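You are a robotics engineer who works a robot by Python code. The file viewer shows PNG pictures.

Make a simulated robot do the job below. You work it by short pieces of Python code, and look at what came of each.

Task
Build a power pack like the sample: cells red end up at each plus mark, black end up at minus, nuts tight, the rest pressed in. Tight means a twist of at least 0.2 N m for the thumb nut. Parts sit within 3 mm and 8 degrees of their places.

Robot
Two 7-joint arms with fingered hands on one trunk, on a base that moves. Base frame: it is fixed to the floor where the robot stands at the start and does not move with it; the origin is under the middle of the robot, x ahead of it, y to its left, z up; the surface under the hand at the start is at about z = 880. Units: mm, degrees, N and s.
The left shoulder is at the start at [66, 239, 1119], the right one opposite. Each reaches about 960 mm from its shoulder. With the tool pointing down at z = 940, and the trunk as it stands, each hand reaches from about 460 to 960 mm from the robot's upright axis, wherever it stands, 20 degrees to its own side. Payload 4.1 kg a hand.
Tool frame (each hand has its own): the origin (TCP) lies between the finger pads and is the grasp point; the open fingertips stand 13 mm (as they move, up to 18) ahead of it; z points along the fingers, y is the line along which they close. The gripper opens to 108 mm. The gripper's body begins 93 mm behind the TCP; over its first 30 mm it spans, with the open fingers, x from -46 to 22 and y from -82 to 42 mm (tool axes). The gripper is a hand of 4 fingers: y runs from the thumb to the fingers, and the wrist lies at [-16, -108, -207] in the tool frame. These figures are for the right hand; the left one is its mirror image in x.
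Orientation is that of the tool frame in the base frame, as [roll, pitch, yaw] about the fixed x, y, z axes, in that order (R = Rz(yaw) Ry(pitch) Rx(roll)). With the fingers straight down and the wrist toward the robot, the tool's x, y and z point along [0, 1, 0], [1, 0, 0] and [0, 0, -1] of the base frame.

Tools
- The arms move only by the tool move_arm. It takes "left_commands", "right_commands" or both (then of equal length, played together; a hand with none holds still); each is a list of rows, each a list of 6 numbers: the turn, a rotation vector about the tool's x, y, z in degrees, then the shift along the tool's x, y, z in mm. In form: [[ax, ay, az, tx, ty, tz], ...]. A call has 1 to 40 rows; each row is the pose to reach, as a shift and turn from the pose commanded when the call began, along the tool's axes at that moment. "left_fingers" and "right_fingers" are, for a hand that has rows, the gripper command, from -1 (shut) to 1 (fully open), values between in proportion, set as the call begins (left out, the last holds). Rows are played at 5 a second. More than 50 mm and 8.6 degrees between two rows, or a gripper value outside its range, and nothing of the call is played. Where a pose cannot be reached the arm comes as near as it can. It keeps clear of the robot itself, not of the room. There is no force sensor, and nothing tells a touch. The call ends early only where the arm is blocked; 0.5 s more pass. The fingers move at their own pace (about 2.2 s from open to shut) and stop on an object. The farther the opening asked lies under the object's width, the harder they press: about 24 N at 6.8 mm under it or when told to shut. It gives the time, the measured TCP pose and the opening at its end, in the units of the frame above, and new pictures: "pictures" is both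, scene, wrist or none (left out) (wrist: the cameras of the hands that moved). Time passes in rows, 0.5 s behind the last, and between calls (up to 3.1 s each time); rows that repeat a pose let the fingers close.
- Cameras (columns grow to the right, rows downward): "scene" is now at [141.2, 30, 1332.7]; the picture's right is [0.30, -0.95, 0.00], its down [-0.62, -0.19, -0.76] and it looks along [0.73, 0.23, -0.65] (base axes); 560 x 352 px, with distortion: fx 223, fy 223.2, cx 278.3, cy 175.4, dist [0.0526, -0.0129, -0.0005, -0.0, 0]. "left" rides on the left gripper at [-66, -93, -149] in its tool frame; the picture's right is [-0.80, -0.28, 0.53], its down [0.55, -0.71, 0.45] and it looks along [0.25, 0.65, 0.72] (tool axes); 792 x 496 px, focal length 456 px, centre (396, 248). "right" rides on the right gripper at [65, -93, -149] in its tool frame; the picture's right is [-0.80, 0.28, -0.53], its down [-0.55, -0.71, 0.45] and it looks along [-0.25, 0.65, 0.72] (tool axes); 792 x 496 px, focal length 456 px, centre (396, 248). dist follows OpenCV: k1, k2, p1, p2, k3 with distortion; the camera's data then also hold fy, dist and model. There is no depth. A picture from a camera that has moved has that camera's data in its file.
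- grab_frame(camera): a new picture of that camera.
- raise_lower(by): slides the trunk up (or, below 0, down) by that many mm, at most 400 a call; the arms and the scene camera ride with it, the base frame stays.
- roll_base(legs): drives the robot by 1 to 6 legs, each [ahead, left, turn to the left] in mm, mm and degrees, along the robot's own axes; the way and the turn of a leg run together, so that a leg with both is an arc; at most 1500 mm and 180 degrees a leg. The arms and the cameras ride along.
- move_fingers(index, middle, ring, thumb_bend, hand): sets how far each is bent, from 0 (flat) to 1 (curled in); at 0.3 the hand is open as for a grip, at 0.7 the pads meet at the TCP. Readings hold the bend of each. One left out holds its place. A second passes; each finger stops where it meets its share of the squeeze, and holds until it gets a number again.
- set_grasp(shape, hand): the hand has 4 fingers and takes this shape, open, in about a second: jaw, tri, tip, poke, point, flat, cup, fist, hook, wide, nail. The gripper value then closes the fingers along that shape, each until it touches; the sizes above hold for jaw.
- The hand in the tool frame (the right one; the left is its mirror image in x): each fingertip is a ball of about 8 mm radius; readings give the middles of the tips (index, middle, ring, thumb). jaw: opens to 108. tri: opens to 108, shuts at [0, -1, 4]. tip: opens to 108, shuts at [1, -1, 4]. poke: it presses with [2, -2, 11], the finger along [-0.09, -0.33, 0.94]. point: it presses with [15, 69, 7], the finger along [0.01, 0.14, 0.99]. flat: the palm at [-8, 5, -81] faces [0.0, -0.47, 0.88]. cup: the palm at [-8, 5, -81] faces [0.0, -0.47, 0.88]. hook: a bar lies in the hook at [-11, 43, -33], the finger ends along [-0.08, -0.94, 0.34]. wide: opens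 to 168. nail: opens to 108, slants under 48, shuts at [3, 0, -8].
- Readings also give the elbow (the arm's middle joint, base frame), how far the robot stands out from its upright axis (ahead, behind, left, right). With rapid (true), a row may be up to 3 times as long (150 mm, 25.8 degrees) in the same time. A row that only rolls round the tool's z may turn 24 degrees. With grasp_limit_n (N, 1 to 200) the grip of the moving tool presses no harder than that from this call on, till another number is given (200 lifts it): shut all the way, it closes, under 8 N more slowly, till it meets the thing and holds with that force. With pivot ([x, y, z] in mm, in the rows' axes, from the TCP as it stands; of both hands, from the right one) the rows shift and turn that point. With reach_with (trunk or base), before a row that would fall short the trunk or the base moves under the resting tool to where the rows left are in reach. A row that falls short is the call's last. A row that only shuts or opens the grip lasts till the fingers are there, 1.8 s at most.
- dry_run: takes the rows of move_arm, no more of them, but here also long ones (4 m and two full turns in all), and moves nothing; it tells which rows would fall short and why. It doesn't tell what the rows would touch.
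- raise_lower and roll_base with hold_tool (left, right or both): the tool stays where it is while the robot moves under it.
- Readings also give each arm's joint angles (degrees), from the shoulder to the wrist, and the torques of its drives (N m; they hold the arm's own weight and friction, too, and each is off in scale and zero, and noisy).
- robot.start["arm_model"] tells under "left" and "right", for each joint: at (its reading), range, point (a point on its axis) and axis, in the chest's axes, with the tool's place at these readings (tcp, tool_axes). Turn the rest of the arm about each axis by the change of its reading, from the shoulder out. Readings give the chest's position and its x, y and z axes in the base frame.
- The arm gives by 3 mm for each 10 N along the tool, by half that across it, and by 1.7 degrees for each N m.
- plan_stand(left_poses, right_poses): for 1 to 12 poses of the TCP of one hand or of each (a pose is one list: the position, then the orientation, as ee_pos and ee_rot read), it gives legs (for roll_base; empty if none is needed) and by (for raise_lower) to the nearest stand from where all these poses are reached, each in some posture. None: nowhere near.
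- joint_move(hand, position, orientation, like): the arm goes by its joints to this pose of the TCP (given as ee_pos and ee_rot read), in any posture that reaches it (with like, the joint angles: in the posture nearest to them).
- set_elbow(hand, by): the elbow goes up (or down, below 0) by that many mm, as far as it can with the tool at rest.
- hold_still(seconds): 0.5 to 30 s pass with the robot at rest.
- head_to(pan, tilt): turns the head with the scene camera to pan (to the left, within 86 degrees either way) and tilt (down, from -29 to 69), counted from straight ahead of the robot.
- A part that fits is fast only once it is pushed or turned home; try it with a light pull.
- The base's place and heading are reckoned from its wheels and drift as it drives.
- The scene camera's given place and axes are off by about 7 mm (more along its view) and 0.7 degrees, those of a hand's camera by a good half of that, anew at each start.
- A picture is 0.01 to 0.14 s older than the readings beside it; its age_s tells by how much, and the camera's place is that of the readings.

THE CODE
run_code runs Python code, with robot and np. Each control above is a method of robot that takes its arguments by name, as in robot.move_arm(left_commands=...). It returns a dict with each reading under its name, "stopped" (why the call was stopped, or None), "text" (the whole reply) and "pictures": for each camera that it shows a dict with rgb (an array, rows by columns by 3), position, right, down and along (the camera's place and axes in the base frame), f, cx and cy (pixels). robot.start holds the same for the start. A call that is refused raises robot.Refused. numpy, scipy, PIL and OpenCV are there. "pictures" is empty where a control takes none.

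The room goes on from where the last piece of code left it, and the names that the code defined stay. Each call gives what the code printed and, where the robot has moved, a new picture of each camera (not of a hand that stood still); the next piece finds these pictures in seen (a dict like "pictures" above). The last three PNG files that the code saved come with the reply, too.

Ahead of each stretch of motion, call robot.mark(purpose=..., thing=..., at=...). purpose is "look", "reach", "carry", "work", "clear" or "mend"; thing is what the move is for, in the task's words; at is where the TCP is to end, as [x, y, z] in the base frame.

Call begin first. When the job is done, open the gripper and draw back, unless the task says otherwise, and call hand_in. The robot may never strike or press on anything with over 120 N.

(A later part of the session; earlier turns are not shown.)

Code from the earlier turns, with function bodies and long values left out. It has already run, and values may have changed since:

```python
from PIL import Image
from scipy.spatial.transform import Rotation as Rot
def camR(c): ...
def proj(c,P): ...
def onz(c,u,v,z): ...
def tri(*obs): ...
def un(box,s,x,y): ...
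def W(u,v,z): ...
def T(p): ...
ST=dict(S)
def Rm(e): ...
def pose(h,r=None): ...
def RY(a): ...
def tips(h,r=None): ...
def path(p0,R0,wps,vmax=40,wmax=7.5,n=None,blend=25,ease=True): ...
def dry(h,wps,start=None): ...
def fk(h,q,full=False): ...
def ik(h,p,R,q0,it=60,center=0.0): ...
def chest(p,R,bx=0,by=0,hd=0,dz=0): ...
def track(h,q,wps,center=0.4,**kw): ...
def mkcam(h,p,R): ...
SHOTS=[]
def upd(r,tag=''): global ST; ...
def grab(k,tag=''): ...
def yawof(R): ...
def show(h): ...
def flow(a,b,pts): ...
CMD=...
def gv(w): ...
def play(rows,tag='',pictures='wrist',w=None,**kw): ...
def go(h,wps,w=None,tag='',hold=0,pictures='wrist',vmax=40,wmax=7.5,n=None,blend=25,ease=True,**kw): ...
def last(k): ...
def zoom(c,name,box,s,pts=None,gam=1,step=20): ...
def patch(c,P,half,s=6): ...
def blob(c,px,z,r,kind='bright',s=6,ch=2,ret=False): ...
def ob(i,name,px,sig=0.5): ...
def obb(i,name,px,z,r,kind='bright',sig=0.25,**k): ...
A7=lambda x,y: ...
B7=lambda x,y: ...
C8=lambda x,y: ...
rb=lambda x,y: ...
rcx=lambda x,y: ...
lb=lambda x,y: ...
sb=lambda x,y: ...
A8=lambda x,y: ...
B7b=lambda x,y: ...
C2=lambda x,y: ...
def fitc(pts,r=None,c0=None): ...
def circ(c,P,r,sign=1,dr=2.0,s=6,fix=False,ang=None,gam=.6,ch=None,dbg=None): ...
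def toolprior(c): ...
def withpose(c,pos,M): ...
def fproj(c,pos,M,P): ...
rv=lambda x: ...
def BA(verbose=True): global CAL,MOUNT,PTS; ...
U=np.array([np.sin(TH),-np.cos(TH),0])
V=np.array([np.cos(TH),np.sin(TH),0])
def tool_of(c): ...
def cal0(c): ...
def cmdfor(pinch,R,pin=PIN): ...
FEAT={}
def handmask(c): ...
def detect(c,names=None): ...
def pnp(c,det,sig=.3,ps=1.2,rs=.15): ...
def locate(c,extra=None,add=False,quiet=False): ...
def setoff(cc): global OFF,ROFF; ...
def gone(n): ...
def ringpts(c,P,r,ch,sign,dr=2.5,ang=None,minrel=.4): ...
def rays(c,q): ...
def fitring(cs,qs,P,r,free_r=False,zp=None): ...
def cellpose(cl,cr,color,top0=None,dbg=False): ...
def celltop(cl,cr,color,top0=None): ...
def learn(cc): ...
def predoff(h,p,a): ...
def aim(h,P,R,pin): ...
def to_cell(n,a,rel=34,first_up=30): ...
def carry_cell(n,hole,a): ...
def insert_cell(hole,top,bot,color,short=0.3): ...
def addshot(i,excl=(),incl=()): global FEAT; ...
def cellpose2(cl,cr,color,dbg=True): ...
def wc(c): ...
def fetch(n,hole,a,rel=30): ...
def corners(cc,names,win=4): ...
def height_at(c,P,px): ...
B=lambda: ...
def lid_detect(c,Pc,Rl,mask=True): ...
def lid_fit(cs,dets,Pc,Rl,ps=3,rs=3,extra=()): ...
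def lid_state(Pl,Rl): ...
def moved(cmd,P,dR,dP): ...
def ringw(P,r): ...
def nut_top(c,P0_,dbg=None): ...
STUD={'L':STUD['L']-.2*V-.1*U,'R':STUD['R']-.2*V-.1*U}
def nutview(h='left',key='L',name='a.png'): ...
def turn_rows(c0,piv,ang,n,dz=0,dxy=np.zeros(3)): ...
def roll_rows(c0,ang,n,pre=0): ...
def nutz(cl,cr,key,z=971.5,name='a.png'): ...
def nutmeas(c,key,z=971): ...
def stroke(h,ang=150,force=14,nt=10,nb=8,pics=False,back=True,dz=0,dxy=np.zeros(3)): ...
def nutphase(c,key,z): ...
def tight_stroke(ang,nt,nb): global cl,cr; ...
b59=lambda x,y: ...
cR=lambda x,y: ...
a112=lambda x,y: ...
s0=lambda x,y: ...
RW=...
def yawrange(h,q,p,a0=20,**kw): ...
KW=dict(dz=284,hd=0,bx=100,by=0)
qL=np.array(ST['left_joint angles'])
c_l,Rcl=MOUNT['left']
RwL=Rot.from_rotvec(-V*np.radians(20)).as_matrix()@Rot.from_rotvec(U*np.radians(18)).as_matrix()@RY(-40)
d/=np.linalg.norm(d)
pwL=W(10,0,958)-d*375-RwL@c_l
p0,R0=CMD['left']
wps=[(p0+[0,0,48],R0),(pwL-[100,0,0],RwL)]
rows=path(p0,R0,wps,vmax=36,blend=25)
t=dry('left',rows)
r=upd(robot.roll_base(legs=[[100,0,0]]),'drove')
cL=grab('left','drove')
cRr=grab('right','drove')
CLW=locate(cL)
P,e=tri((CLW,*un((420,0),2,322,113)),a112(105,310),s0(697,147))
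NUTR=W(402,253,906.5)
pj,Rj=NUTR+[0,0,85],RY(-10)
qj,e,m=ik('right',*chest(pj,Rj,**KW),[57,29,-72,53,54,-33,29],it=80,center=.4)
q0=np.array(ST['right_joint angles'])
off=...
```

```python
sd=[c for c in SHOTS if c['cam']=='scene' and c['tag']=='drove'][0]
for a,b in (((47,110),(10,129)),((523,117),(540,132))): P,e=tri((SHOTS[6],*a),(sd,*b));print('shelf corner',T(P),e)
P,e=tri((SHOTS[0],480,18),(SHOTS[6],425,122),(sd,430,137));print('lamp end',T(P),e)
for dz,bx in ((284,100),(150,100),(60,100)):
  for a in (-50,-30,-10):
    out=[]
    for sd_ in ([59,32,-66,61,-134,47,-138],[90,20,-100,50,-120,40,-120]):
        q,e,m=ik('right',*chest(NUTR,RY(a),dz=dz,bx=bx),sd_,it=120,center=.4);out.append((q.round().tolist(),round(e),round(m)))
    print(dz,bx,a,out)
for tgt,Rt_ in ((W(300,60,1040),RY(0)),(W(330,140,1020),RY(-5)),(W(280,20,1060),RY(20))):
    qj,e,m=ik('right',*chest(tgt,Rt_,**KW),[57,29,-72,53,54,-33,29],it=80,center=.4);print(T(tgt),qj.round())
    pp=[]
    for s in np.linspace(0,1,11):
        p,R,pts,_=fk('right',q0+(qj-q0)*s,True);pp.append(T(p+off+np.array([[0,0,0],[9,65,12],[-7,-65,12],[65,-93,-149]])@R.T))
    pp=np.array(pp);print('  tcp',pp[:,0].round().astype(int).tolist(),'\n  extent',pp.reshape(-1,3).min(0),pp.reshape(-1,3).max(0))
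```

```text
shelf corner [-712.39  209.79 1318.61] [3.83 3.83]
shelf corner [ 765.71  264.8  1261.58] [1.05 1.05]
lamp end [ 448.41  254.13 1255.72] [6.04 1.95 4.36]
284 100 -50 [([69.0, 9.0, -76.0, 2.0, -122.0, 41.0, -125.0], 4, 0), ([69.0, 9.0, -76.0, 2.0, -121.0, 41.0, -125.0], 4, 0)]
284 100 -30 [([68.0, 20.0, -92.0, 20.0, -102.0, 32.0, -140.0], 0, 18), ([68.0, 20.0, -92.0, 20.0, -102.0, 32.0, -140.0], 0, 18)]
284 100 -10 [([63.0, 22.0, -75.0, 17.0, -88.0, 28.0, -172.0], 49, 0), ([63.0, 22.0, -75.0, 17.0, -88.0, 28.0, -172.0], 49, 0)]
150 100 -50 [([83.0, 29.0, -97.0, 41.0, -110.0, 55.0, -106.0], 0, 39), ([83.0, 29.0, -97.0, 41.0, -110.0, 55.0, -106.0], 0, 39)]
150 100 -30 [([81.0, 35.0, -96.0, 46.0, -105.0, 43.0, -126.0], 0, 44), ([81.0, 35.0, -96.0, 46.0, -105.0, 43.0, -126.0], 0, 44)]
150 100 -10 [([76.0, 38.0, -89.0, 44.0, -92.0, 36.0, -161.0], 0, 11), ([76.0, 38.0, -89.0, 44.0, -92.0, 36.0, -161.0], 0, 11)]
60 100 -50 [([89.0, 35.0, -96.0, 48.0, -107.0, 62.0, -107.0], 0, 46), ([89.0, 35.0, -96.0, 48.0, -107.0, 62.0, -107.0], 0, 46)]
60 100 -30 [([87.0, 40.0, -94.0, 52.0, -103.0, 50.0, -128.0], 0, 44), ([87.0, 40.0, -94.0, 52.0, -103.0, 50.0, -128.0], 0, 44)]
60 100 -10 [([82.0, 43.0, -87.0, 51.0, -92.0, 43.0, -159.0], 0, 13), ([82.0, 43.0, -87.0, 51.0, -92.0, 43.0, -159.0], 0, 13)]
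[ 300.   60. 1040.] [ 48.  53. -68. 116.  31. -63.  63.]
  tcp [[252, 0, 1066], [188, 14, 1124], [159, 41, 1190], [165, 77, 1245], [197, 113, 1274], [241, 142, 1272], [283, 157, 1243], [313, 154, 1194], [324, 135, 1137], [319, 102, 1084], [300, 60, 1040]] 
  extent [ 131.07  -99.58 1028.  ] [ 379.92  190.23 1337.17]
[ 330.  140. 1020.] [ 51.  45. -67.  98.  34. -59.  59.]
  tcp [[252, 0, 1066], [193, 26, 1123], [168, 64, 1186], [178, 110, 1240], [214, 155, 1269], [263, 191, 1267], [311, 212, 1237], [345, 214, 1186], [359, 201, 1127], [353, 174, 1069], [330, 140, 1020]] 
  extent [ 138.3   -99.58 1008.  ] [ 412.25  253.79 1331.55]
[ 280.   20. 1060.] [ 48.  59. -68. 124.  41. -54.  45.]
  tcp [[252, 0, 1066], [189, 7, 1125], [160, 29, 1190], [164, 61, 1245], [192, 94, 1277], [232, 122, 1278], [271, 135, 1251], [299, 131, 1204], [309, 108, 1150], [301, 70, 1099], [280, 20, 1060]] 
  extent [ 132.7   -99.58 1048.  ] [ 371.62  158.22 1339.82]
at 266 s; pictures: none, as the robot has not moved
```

```python
CMD['right']=(CMD['right'][0]+[99.4,0,0],CMD['right'][1])
for dzz in (140,190):
    up=np.array([0,0,dzz])
    print(dzz,'left',dry('left',[(CMD['left'][0]+up,CMD['left'][1])]).split('\n')[0])
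    base=[(CMD['right'][0]+up,CMD['right'][1]),(NUTR+[0,0,40]+up,RY(-35)),(NUTR+up,RY(-35)),(NUTR+[0,0,60]+up,RY(-35)),(W(83,0,1015)+up,RY(20)),(W(83,0,968)+up,RY(20))]
    print(' nut',dry('right',base+[(W(83,0,968)+up,RY(a)) for a in (-20,-60,-100,-130,-90,-40,20)]).split('\n')[0])
    print(' rest',dry('right',base+[(p+up,R) for p,R in RW[4:]]).split('\n')[0])
    kw=dict(dz=284-dzz,bx=100);o=track('right',q0,[(p-up,R) for p,R in base]+[(W(83,0,968),RY(a)) for a in (-20,-60,-100,-130,-60,20)]+RW[4:],**kw)
    for x in o: print('    ',x[0].round(),round(x[1]),round(x[2]),round(x[3],2),T(x[4]+[105,3,1399-dzz]).round())
```

```text
140 left every row is in reach
 nut every row is in reach
 rest every row is in reach
     [  80.   75.  -86.  112.  -89.   29. -140.] 0 32 0.21 [ 570. -346. 1332.]
     [  84.   37.  -94.   49. -107.   50. -121.] 0 40 0.3 [ 423. -148. 1271.]
     [  82.   34.  -95.   46. -108.   47. -120.] 0 44 0.28 [ 414. -143. 1246.]
     [  86.   38.  -95.   50. -106.   51. -121.] 0 48 0.3 [ 426. -149. 1284.]
     [  97.   42.  -92.  117. -121.   53. -108.] 0 27 0.34 [ 428. -162. 1366.]
     [  92.   40.  -94.  116. -128.   53. -106.] 0 28 0.35 [ 425. -153. 1328.]
     [  96.   28.  -94.  113. -125.   81.  -66.] 0 27 0.5 [ 355. -115. 1332.]
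     [ 106.   17. -104.   99. -102.   87.  -35.] 0 28 0.55 [ 266.  -96. 1368.]
     [ 107.   11. -110.   83.  -77.   91.  -14.] 0 24 0.53 [ 230.  -91. 1364.]
     [ 104.   11. -112.   73.  -61.   93.    2.] 0 22 0.49 [ 236.  -88. 1344.]
     [ 111.   15. -110.   98.  -97.   80.  -33.] 0 24 0.52 [ 241. -101. 1398.]
     [ 102.   37. -105.  116. -129.   45.  -96.] 0 28 0.31 [ 391. -144. 1383.]
     [  87.   48. -100.  114. -137.   55.  -92.] 0 27 0.37 [ 474. -190. 1307.]
     [  99.   16.  -93.  103. -125.   71.  -79.] 0 28 0.45 [ 269.  -90. 1330.]
     [  81.   62.  -98.  123. -141.   52.  -98.] 0 21 0.35 [ 540. -272. 1305.]
     [  92.   28.  -89.  116. -131.   76.  -82.] 0 20 0.46 [ 362. -115. 1305.]
     [  76.   73.  -95.  118. -134.   42. -114.] 0 20 0.29 [ 571. -339. 1306.]
     [  97.   14.  -89.  106. -127.   77.  -77.] 0 20 0.49 [ 263.  -87. 1314.]
     [  85.   58. -104.   93. -119.   32. -123.] 0 32 0.22 [ 522. -246. 1312.]
     [  85.   36.  -91.  116. -136.   70.  -88.] 0 28 0.44 [ 420. -145. 1279.]
190 left left hand would fall short: row 1 (row 1: joint 1, 4 at its end (1 is at the shoulder); short by 49.0 mm and 0.0 degrees; the last pose is in reach with the trunk moved by -200.0 mm; with reach_with the robot looks for a place from which the rows are in reach)
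 nut every row is in reach
 rest every row is in reach
     [  83.   77.  -82.  113.  -83.   34. -142.] 0 30 0.25 [ 571. -356. 1297.]
     [  88.   39.  -93.   52. -105.   54. -122.] 0 39 0.32 [ 431. -153. 1249.]
     [  85.   37.  -94.   50. -107.   51. -121.] 0 48 0.3 [ 425. -149. 1227.]
     [  90.   40.  -93.   52. -104.   55. -123.] 0 49 0.32 [ 432. -155. 1261.]
     [ 102.   45.  -90.  117. -113.   53. -113.] 0 27 0.35 [ 432. -176. 1349.]
     [  98.   42.  -92.  117. -121.   53. -109.] 0 27 0.35 [ 428. -163. 1318.]
     [ 102.   31.  -93.  114. -119.   80.  -67.] 0 26 0.49 [ 355. -125. 1329.]
     [ 111.   20. -103.  100.  -96.   87.  -37.] 0 28 0.55 [ 268. -109. 1363.]
     [ 113.   14. -110.   85.  -72.   91.  -17.] 0 24 0.54 [ 229. -103. 1359.]
     [ 111.   13. -113.   75.  -56.   94.   -0.] 0 21 0.5 [ 235.  -98. 1339.]
     [ 117.   18. -108.  100.  -92.   80.  -36.] 0 23 0.53 [ 246. -117. 1390.]
     [ 106.   40. -102.  117. -121.   45. -101.] 0 27 0.3 [ 400. -161. 1365.]
     [  93.   50. -100.  116. -130.   55.  -94.] 0 27 0.36 [ 476. -199. 1299.]
     [ 105.   18.  -91.  105. -119.   71.  -80.] 0 28 0.45 [ 273.  -98. 1322.]
     [  88.   66.  -99.  125. -133.   52. -100.] 0 19 0.34 [ 541. -284. 1294.]
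     [  98.   31.  -88.  117. -124.   74.  -83.] 0 18 0.46 [ 362. -122. 1304.]
     [  83.   76.  -96.  120. -126.   43. -118.] 0 19 0.29 [ 570. -352. 1292.]
     [ 103.   16.  -87.  108. -120.   76.  -78.] 0 18 0.48 [ 264.  -94. 1311.]
     [  89.   61. -103.   96. -112.   35. -129.] 0 31 0.23 [ 528. -260. 1289.]
     [  92.   39.  -91.  118. -129.   69.  -88.] 0 26 0.43 [ 419. -149. 1278.]
at 266 s; pictures: scene
```

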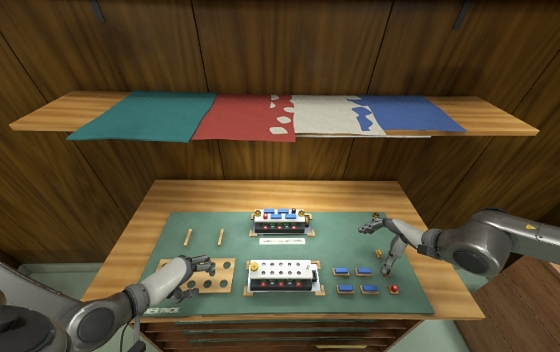

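```python
robot.mark(purpose='reach',thing='right thumb nut',at=list(NUTR+[0,0,42]))
r=upd(robot.raise_lower(by=-125,hold_tool='both'));show('left');show('right')
upd(robot.set_grasp(shape='tri',hand='right'));show('right')
c=grab('right','lowered');cc=locate(c,add=True);pt,Rt=tool_of(cc)
print('tool-cmd',T(pt)-T(CMD['right'][0]),Rot.from_matrix(Rt@CMD['right'][1].T).as_rotvec(degrees=True),'reading-cmd',T(pose('right')[0])-T(CMD['right'][0]))
c['cmd']=dict(CMD);cc['cmd']=dict(CMD);learn(cc)
tg=aim('right',NUTR+[0,0,38],RY(-35),np.array([0,0,4.]))
rows=path(*CMD['right'],[(W(370,190,975),RY(-28)),tg],vmax=36,blend=40)
t=dry('right',rows);print(t.split('\n')[0])
if 'every row' in t:
    play({'right':rows},'over nut R',w={'right':38});print(ST['right_fingertips'],ST['right_elbow'])
    cr=cal0(last('right'));zoom(cr,'a.png',(280,240,480,420),6,proj(cr,ringw(NUTR,11.85)[::2]+list(tips('right'))),gam=.7,step=10)
```

```text
left t 267.9 uvz [-212.76  -61.08 1014.7 ] yaw -35.46 zaxis [18.54 17.77] w 40.3 tips [[-8.7, 28.1, 3.5], [9.9, 27.4, 4.3], [27.1, -8.9, -59.7], [2.1, -29.5, 2.8]] q [40.4, 104.9, -111.0, 143.4, -70.9, -46.1, 138.7] chest [103.1, 1.4, 1300.2]
right t 267.9 uvz [ 250.84    1.11 1064.  ] yaw 4.67 zaxis [-24.23   0.08] w 107.7 tips [[9.0, 60.9, 3.7], [-9.9, 62.5, 4.6], [-28.0, 61.9, -0.2], [-7.1, -62.1, 2.4]] q [76.3, 73.5, -86.5, 111.9, -94.7, 25.9, -137.5] chest [103.1, 1.4, 1300.2]
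right t 268.8 uvz [ 251.18    2.16 1064.4 ] yaw 4.67 zaxis [-24.23   0.08] w 105.4 tips [[10.4, 60.1, 3.6], [-9.9, 62.5, 4.6], [-26.7, -7.6, -54.5], [-7.1, -62.1, 2.4]] q [76.3, 73.4, -86.5, 111.8, -94.7, 25.8, -137.6] chest [103.2, 1.4, 1300.2]
loc right#125 n=10/10 rms 0.13 tool [ 251.32    0.39 1064.64] yaw 4.73 sd [0.36 0.37 0.59] ['pN5', 'sp1', 'sp3', 'sp5', 'mN4', 'qF3', 'qF4', 'qF5', 'qN4', 'qN5'] []
tool-cmd [-0.07 -1.65  1.52] [0.05 0.02 0.08] reading-cmd [-0.21  0.12  1.29]
every row is in reach
right n=11 t=272.3 cmd [402.07 254.65 946.98] yaw -35.1 err [2.34 0.65 0.52] [ 0.03 -0.08  0.1 ] w=39.3 tips [8.6, 26.9, 3.5] [-2.1, -26.8, 2.3] q [79, 34, -88, 46, -114, 50, -121]
["right joints allow a turn about the tool's z of: [40.0, -30.0]"]
[[8.6, 26.9, 3.5], [-10.0, 26.8, 4.0], [-27.3, -7.8, -59.9], [-2.1, -26.8, 2.3]] [558.9, -334.2, 1277.5]
at 272 s; pictures: scene, right, a.png
```

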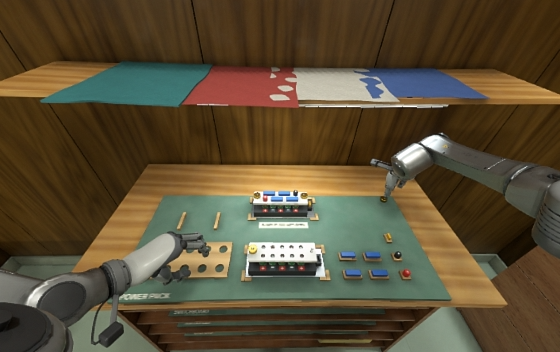

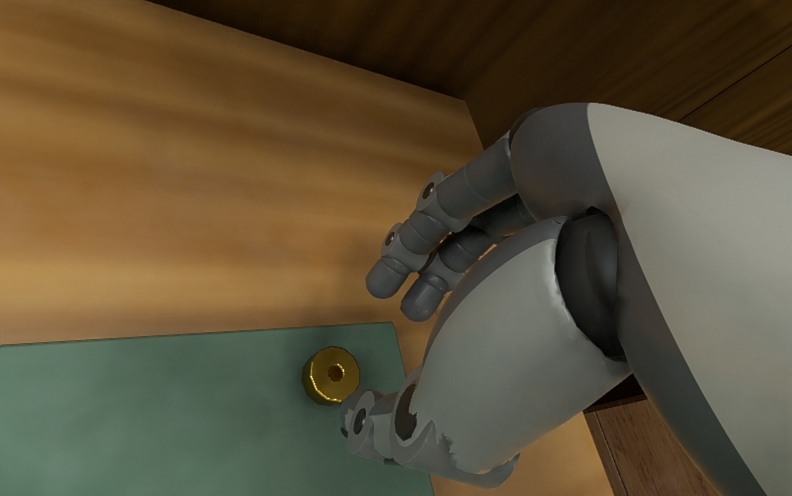

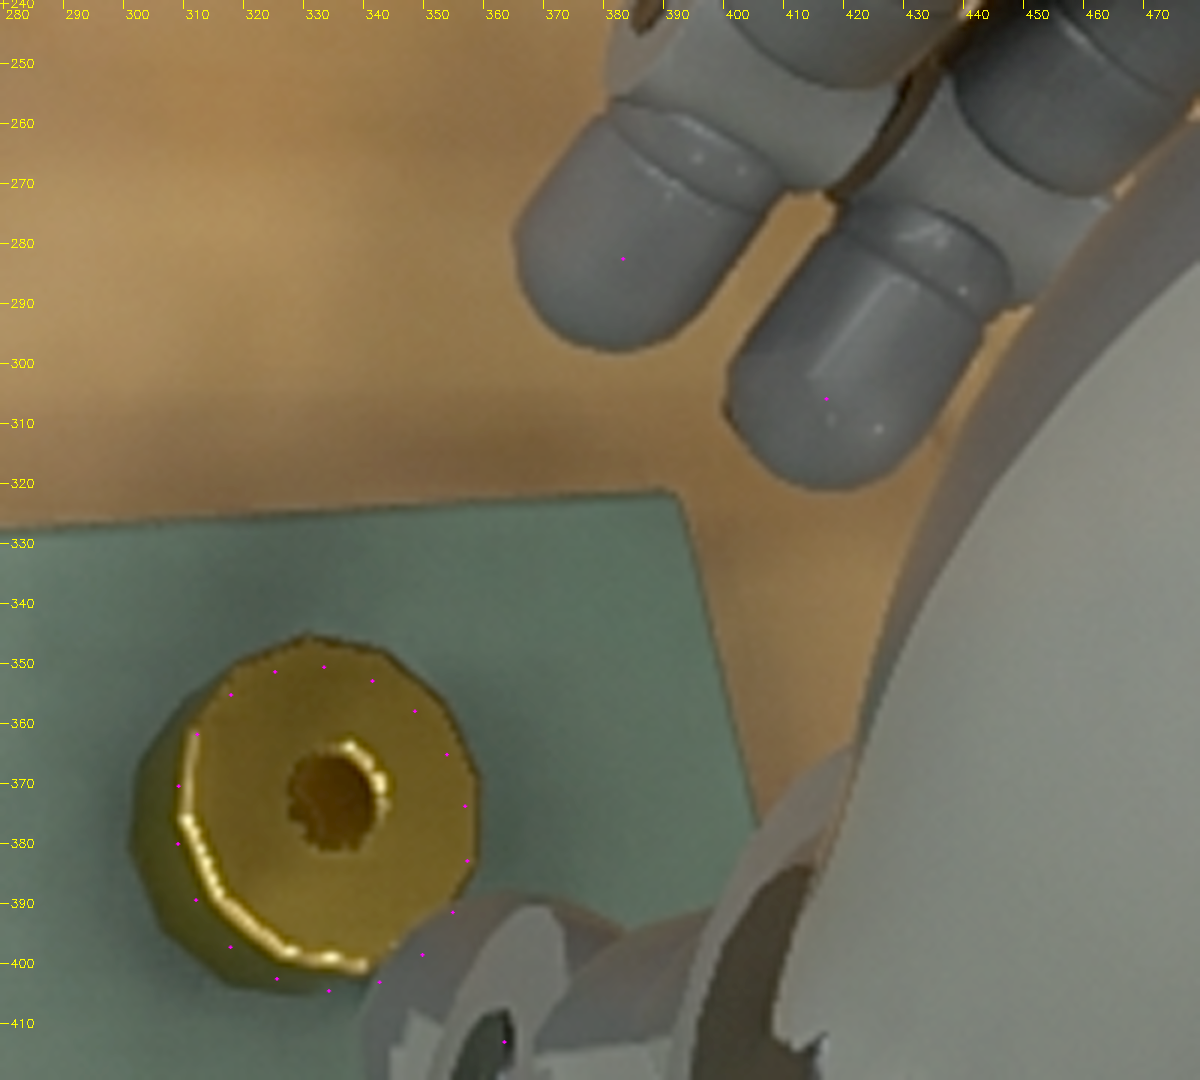

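```python
P=onz(cr,335.3,372.3,906.4);a0=np.degrees(np.arctan2(-(cr['position']-P)@V,-(cr['position']-P)@U))
P2,r_,q_=circ(cr,P,11.85,sign=0,ch=[1,.3,-1.3],gam=1,ang=a0+np.arange(-80,81,2),fix=True);print(T(P),T(P2),r_,q_,'mat corner',T(onz(cr,392,321,892.6)))
NUTR=(P+P2)/2;setoff(cr);PINNR=np.array([-.2,.6,3.7])
tg=cmdfor(NUTR-[0,0,4.2],RY(-35),PINNR)
robot.mark(purpose='reach',thing='right thumb nut',at=list(tg[0]))
go('right',[tg],vmax=16,tag='at nut R')
cr2=cal0(last('right'));zoom(cr2,'a.png',(320,270,460,410),7,proj(cr2,ringw(NUTR,11.85)[::2]+list(tips('right'))),gam=.7,step=10)
pt,Rt=tool_of(cr2);print(Rt.T@(NUTR-pt))
```

```text
[403.11 254.95 906.4 ] [403.37 254.96 906.4 ] 11.85 0.9012345679012346 mat corner [450.03 281.5  892.6 ]
right n=5 t=273.7 cmd [400.3  253.54 904.4 ] yaw -35.1 err [-0.03  0.38  2.4 ] [ 0.06 -0.12  0.1 ] w=39.3 tips [8.6, 26.9, 3.5] [-2.1, -26.8, 2.3] q [76, 32, -88, 42, -115, 46, -120]
["right joints allow a turn about the tool's z of: [40.0, -20.0]"]
[-1.3   2.25 -0.41]
at 274 s; pictures: scene, right, a.png
```

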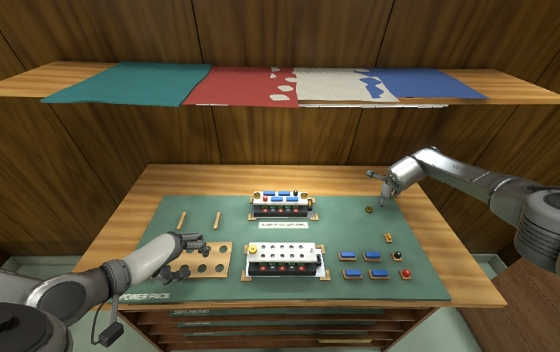

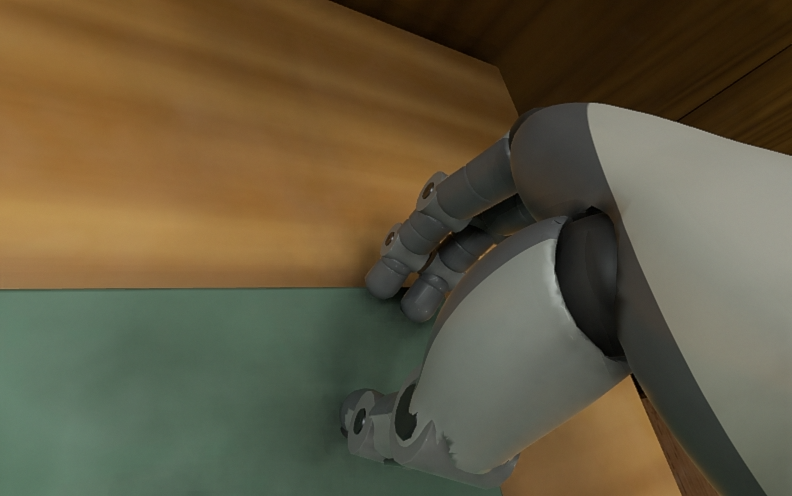

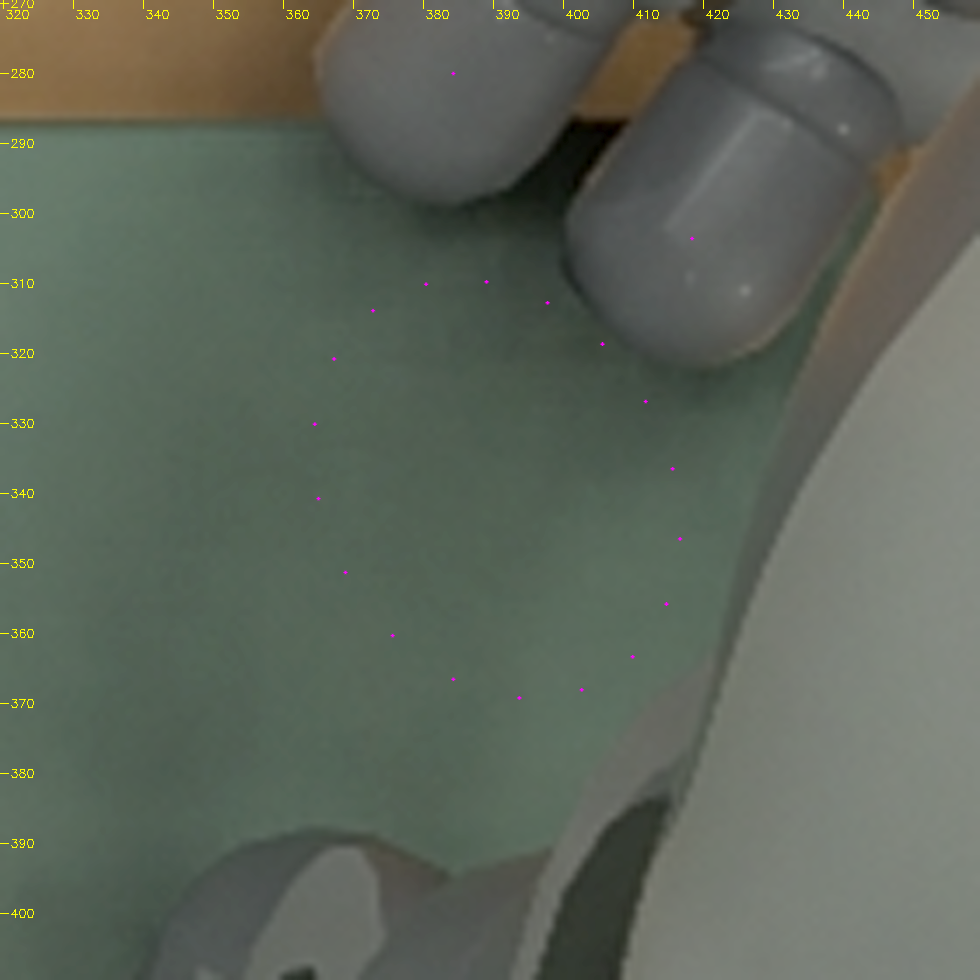

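```python
print(ST['chest position'],ST['right_joint torques'],ST['right_ee_rot'])
s1=grab('scene','nut moved');cl=locate(grab('left','nut moved'))
sp=[c for c in SHOTS if c['cam']=='scene'][-2]
zoom(s1,'a.png',(340,170,430,250),10,gam=.8,step=10);zoom(cl,'b.png',(540,20,700,120),8,gam=.8,step=10)
zoom(cr2,'c.png',(0,280,420,496),3,gam=.8)
```

```text
[105.8, 1.5, 1303.3] [28.28, 8.68, 6.42, 0.19, 0.3, -0.46, 0.11] [180.0, 0.0, 73.1]
loc left#129 n=8/8 rms 0.19 tool [-213.11  -63.75 1014.82] yaw -35.37 sd [0.4  0.44 0.52] ['pN1', 'pN3', 'pN5', 'sp1', 'sp3', 'sp5', 'mN4', 'qN2'] []
at 274 s; pictures: a.png, b.png, c.png
```

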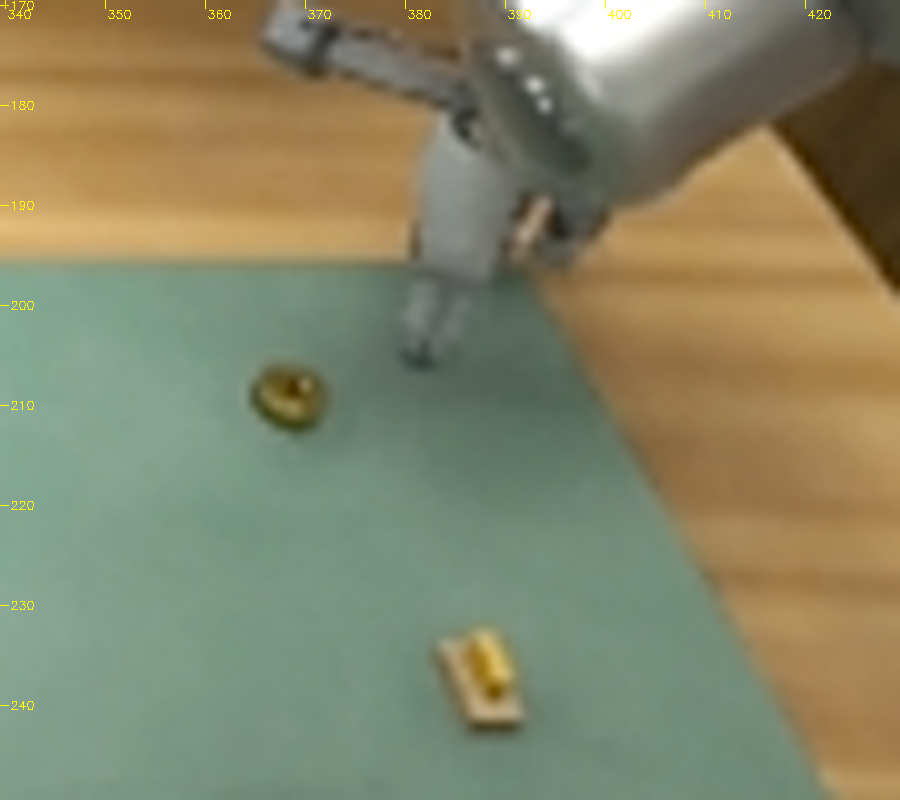

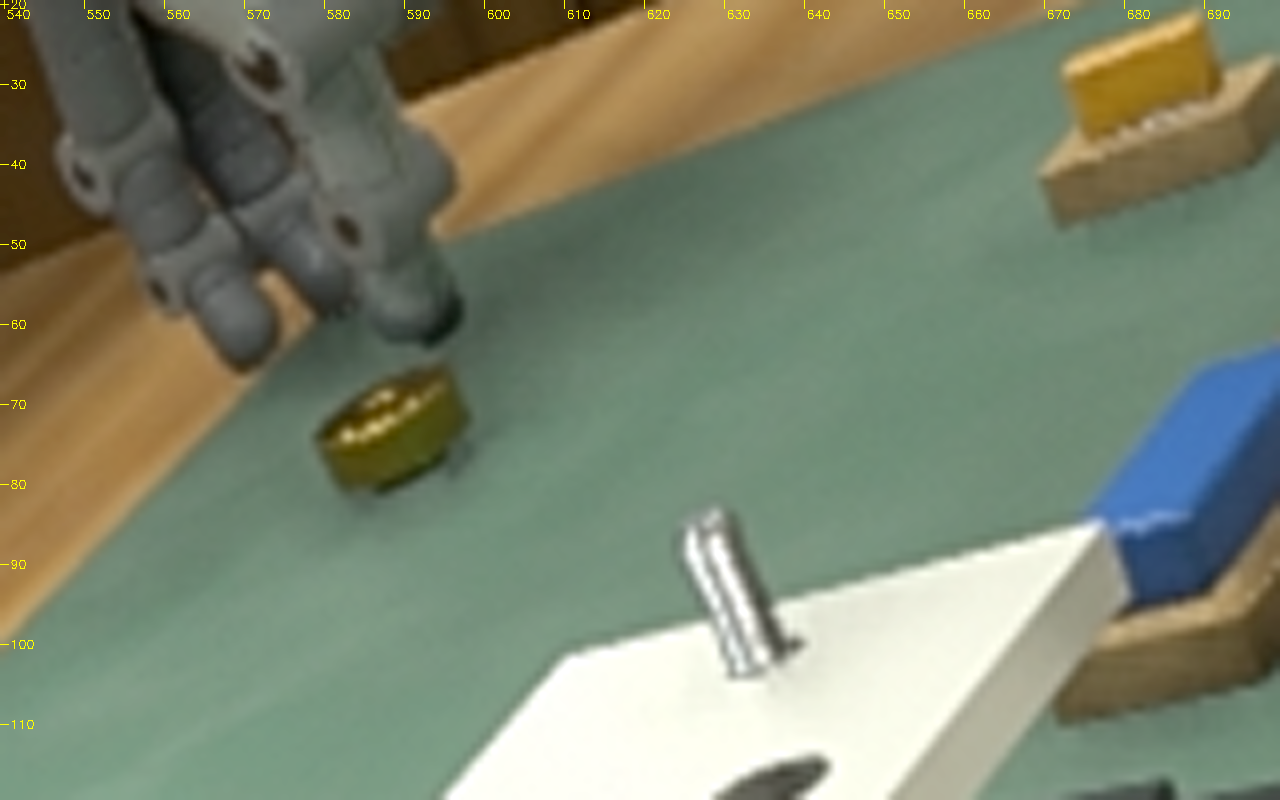

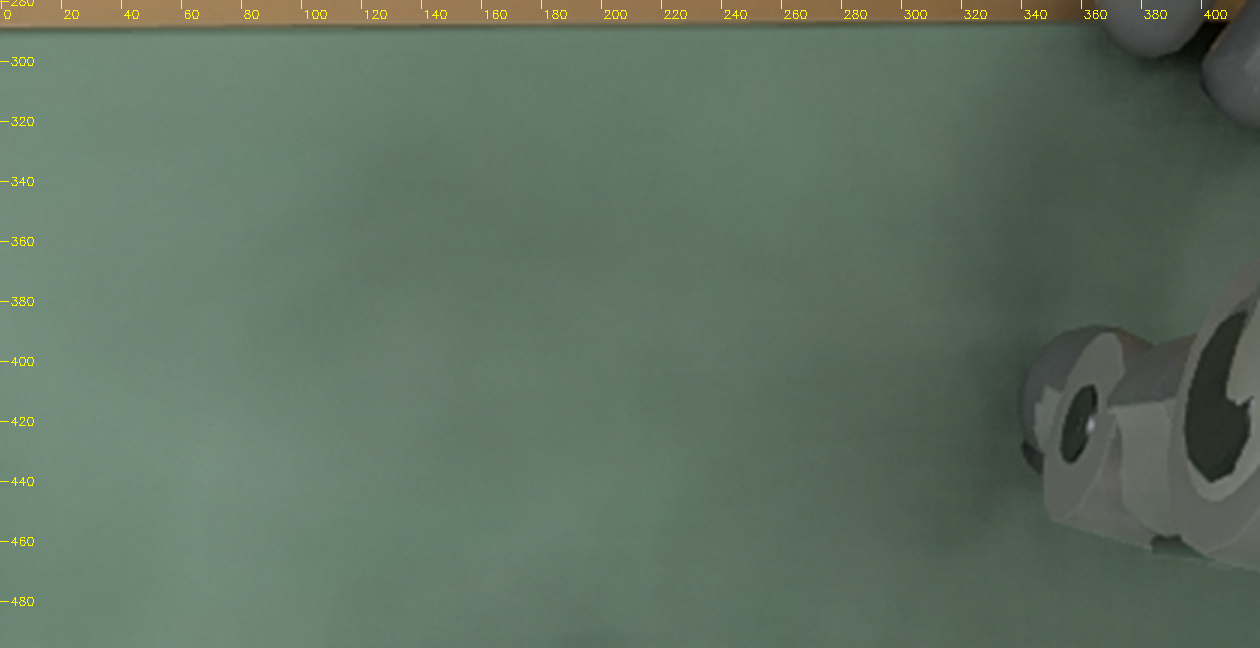

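```python
def scal(c):
    c0=SHOTS[0];dM=camR(c0).T@camR(CAL[0]);dp=camR(c0).T@(CAL[0]['position']-c0['position'])
    return withpose(c,c['position']+camR(c)@dp,camR(c)@dM)
ss=scal(s1);qs=un((340,170),10,293,387);ql=un((540,20),8,383,403)
P,e=tri((ss,*qs),(cl,*ql));print(T(P),e,T(onz(ss,*qs,906.4)),T(onz(cl,*ql,906.4)))
so=[c for c in SHOTS if c['cam']=='scene' and c['tag']=='drove'][0]
print('check with the fuse',T(onz(ss,*un((340,170),10,490,655),915)))
d=P-NUTR;print(d@CMD['right'][1])
print([ (c['id'],c['tag'],c['st']['chest position'],c['st']['t']) for c in SHOTS[-6:]])
```

```text
[329.79 203.35 906.19] [1.21 1.21] [329.5  204.62 906.4 ] [328.06 200.82 906.4 ]
check with the fuse [350.78  83.72 915.  ]
[ 30.46 -84.44   0.42]
[(124, 'drove', [105.1, 0.5, 1400.6], 265.6), (125, 'lowered', [103.2, 1.4, 1300.2], 268.8), (126, 'over nut R', [105.7, 1.4, 1303.3], 272.3), (127, 'at nut R', [105.8, 1.5, 1303.3], 273.7), (128, 'nut moved', [105.8, 1.5, 1303.3], 273.7), (129, 'nut moved', [105.8, 1.5, 1303.3], 273.7)]
at 274 s; pictures: none, as the robot has not moved
```

```python
NUTR=W(329.5,203.5,906.4);p0,R0=CMD['right'];tg=cmdfor(NUTR+[0,0,24],RY(-30),PINNR)
robot.mark(purpose='mend',thing='right thumb nut',at=list(tg[0]))
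go('right',[(p0+[0,0,32],R0),tg],vmax=28,blend=12,tag='over nut R2')
cr=cal0(last('right'));zoom(cr,'a.png',(280,260,460,420),6,proj(cr,ringw(NUTR,11.85)[::2]+list(tips('right'))),gam=.7,step=10)
a0=np.degrees(np.arctan2(-(cr['position']-NUTR)@V,-(cr['position']-NUTR)@U))
P2,r_,q_=circ(cr,NUTR,11.85,sign=0,ch=[1,.3,-1.3],gam=1,dr=3,ang=a0+np.arange(-80,81,2),fix=True);print(T(P2),q_)
```

```text
right n=6 t=275.2 cmd [326.59 202.04 932.6 ] yaw -30.1 err [-1.67 -0.42  1.8 ] [ 0.26  0.23 -0.  ] w=39.3 tips [8.6, 26.9, 3.5] [-2.1, -26.8, 2.3] q [81, 38, -92, 68, -123, 53, -103]
["right joints allow a turn about the tool's z of: [80.0, -30.0]"]
[327.7  203.15 906.4 ] 0.8641975308641975
at 275 s; pictures: scene, right, a.png
```

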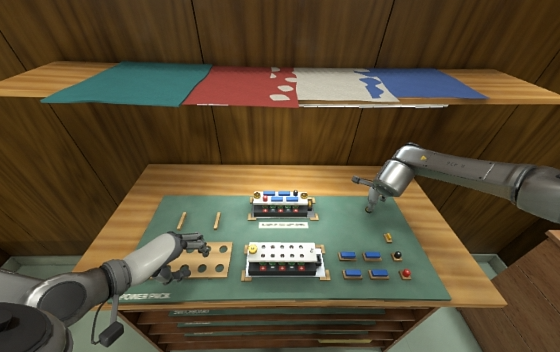

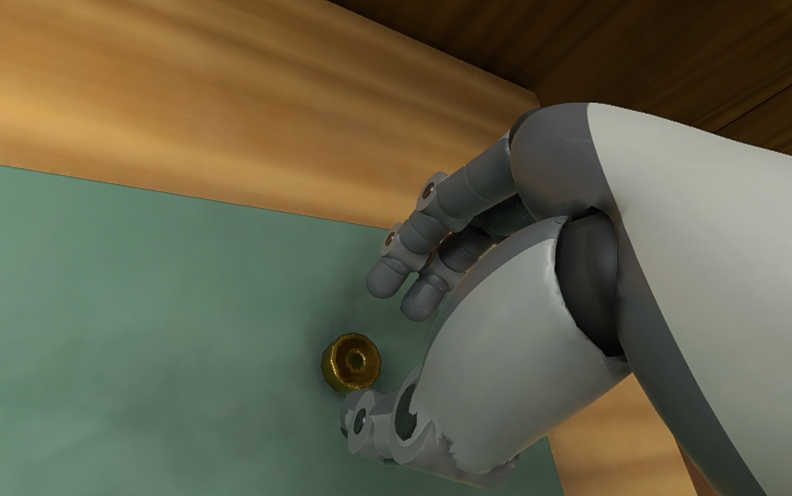

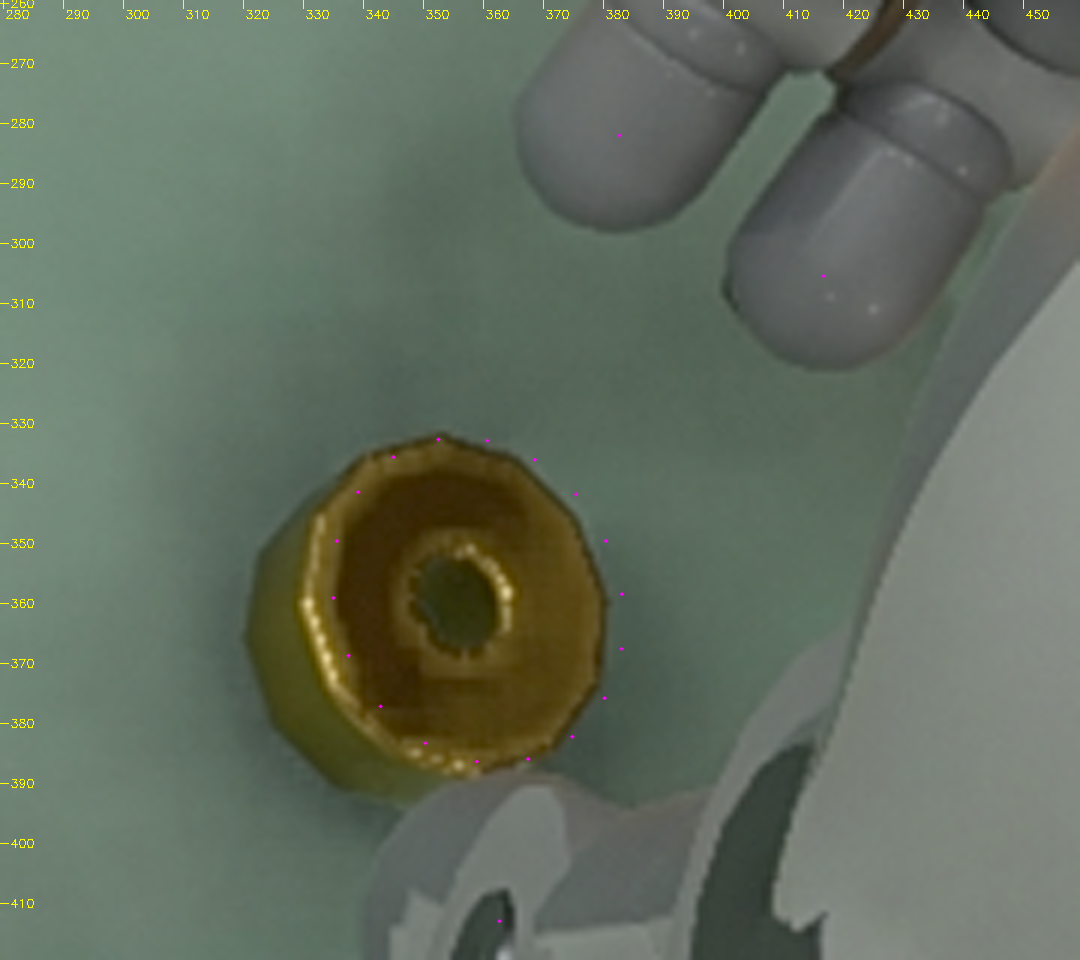

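```python
NUTR=P2;setoff(cr);tg=cmdfor(NUTR-[0,0,4.2],RY(-30),PINNR)
robot.mark(purpose='reach',thing='right thumb nut',at=list(tg[0]))
go('right',[tg],vmax=12,tag='at nut R2')
cr2=cal0(last('right'));zoom(cr2,'a.png',(320,270,460,410),7,proj(cr2,ringw(NUTR,11.85)[::2]+list(tips('right'))),gam=.7,step=10)
pt,Rt=tool_of(cr2);P2,r_,q_=circ(cr2,NUTR,11.85,sign=0,ch=[1,.3,-1.3],gam=1,dr=3,ang=a0+np.arange(-80,81,2),fix=True);print(Rt.T@(P2-pt),q_)
```

```text
right n=4 t=276.3 cmd [328.2  202.74 903.67] yaw -30.0 err [1.33 1.06 0.53] [ 0.2  -0.11 -0.09] w=39.3 tips [8.6, 26.9, 3.5] [-2.1, -26.8, 2.3] q [78, 36, -93, 65, -124, 52, -104]
["right joints allow a turn about the tool's z of: [70.0, -30.0]"]
[ 1.38 -1.29 -1.28] 0.9753086419753086
at 276 s; pictures: scene, right, a.png
```

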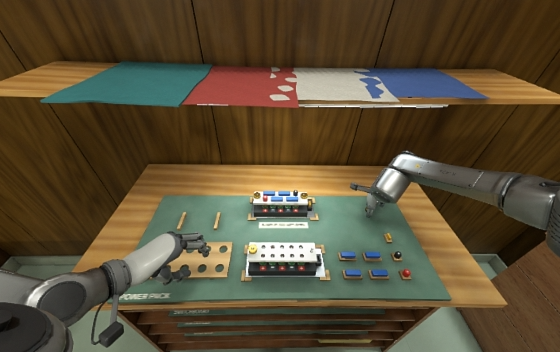

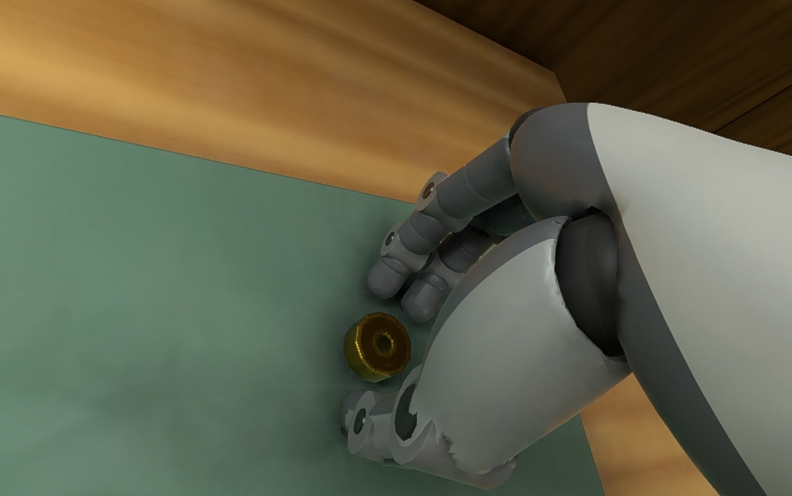

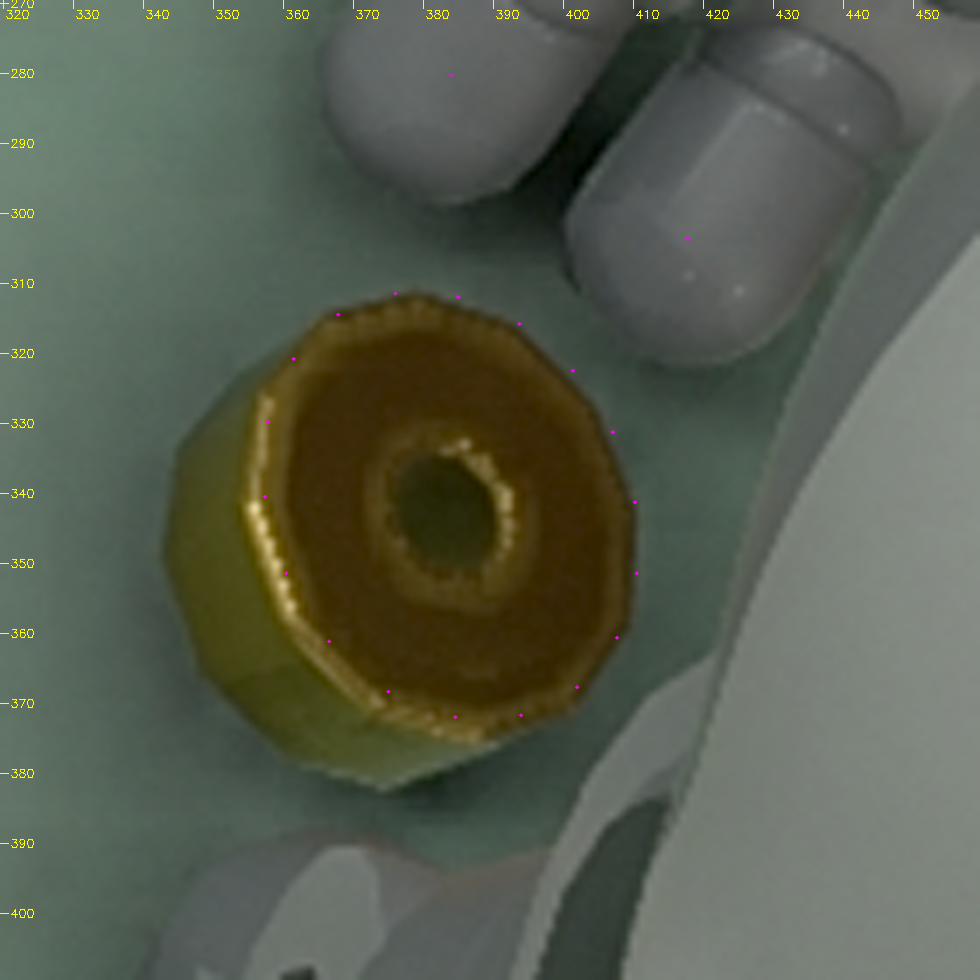

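```python
robot.mark(purpose='carry',thing='right thumb nut',at=list(STUD['R']+[0,0,14]))
p0,R0=CMD['right'];p1=p0+R0@np.array([1.1,-1.3,0])
play({'right':[(p1,R0)]*5},'nut closed',w={'right':0},grasp_limit_n=14);print(ST['right_fingertips'])
c=cal0(last('right'));zoom(c,'b.png',(320,270,460,410),5,gam=.7,step=10)
assert 10<ST['right_gripper_width']<23
NINR=np.array([-.2,.6,-1.]);p0,R0=CMD['right'];tg=aim('right',STUD['R']+[0,0,14+6],RY(20),NINR)
go('right',[(np.r_[p0[:2],960]-12*U-14*V,R0),(tg[0]+[0,0,28],tg[1]),tg],vmax=34,blend=30,tag='nut R hover')
cr=locate(last('right'),add=True);learn(cr);cl=locate(grab('left','nut R hover'));pt,Rt=tool_of(cr);P=pt+Rt@NINR;print(T(P)-T(STUD['R']))
def two(cr,cl,P,name='a.png',pts=None):
    pts=ringw(P,11.85)[::2]+[P] if pts is None else pts
    q=proj(cr,P)[0].astype(int);a=zoom(cr,None,(q[0]-65,q[1]-55,q[0]+55,q[1]+65),6,proj(cr,pts),gam=.7,step=10);q=proj(cl,P)[0].astype(int);y0=max(q[1]-30,0)
    b=zoom(cl,None,(q[0]-35,y0,q[0]+35,y0+80),9,proj(cl,pts),gam=.7,step=10);Image.fromarray(np.hstack([a,b])).save(name)
two(cr,cl,P,pts=ringw(P,11.85)[::2]+[P,STUD['R']])
```

```text
right n=5 t=277.8 cmd [326.6  202.16 903.66] yaw -30.0 err [-0.01  1.33  1.74] [ 0.2  -0.11 -0.09] w=19.1 tips [9.4, 14.7, 3.9] [-1.5, -17.6, 3.8] q [79, 36, -93, 65, -124, 52, -103]
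["right joints allow a turn about the tool's z of: [70.0, -30.0]"]
[[9.4, 14.7, 3.9], [-9.0, 15.2, 4.0], [-27.5, -8.3, -62.7], [-1.5, -17.6, 3.8]]
right n=13 t=280.9 cmd [ 83.59   0.93 987.46] yaw 19.9 err [1.37 1.21 1.14] [-0.03  0.15 -0.  ] w=16.8 tips [9.2, 13.5, 3.8] [-1.0, -19.5, 2.9] q [88, 39, -92, 115, -132, 54, -107]
["right joints allow a turn about the tool's z of: [320.0, -30.0]"]
loc right#133 n=16/16 rms 0.12 tool [ 84.57   0.41 988.76] yaw 20.03 sd [0.1  0.08 0.21] tool-cmd [ 0.98 -0.52  1.31] [-0.12  0.11  0.11] ['pN1', 'pN3', 'pN5', 'sp1', 'sp3', 'mN4', 'qF1', 'qF2', 'qF3', 'qF4', 'qF5', 'qN1', 'qN2', 'qN3', 'qN4', 'qN5'] []
loc left#134 n=10/10 rms 0.21 tool [-213.09  -63.97 1015.  ] yaw -35.37 sd [0.38 0.39 0.48] ['pN1', 'pN3', 'pN5', 'sp1', 'sp3', 'sp5', 'mN4', 'qN1', 'qN4', 'qN5'] []
[ 1.05  1.14 19.78]
at 281 s; pictures: scene, right, b.png, a.png
```

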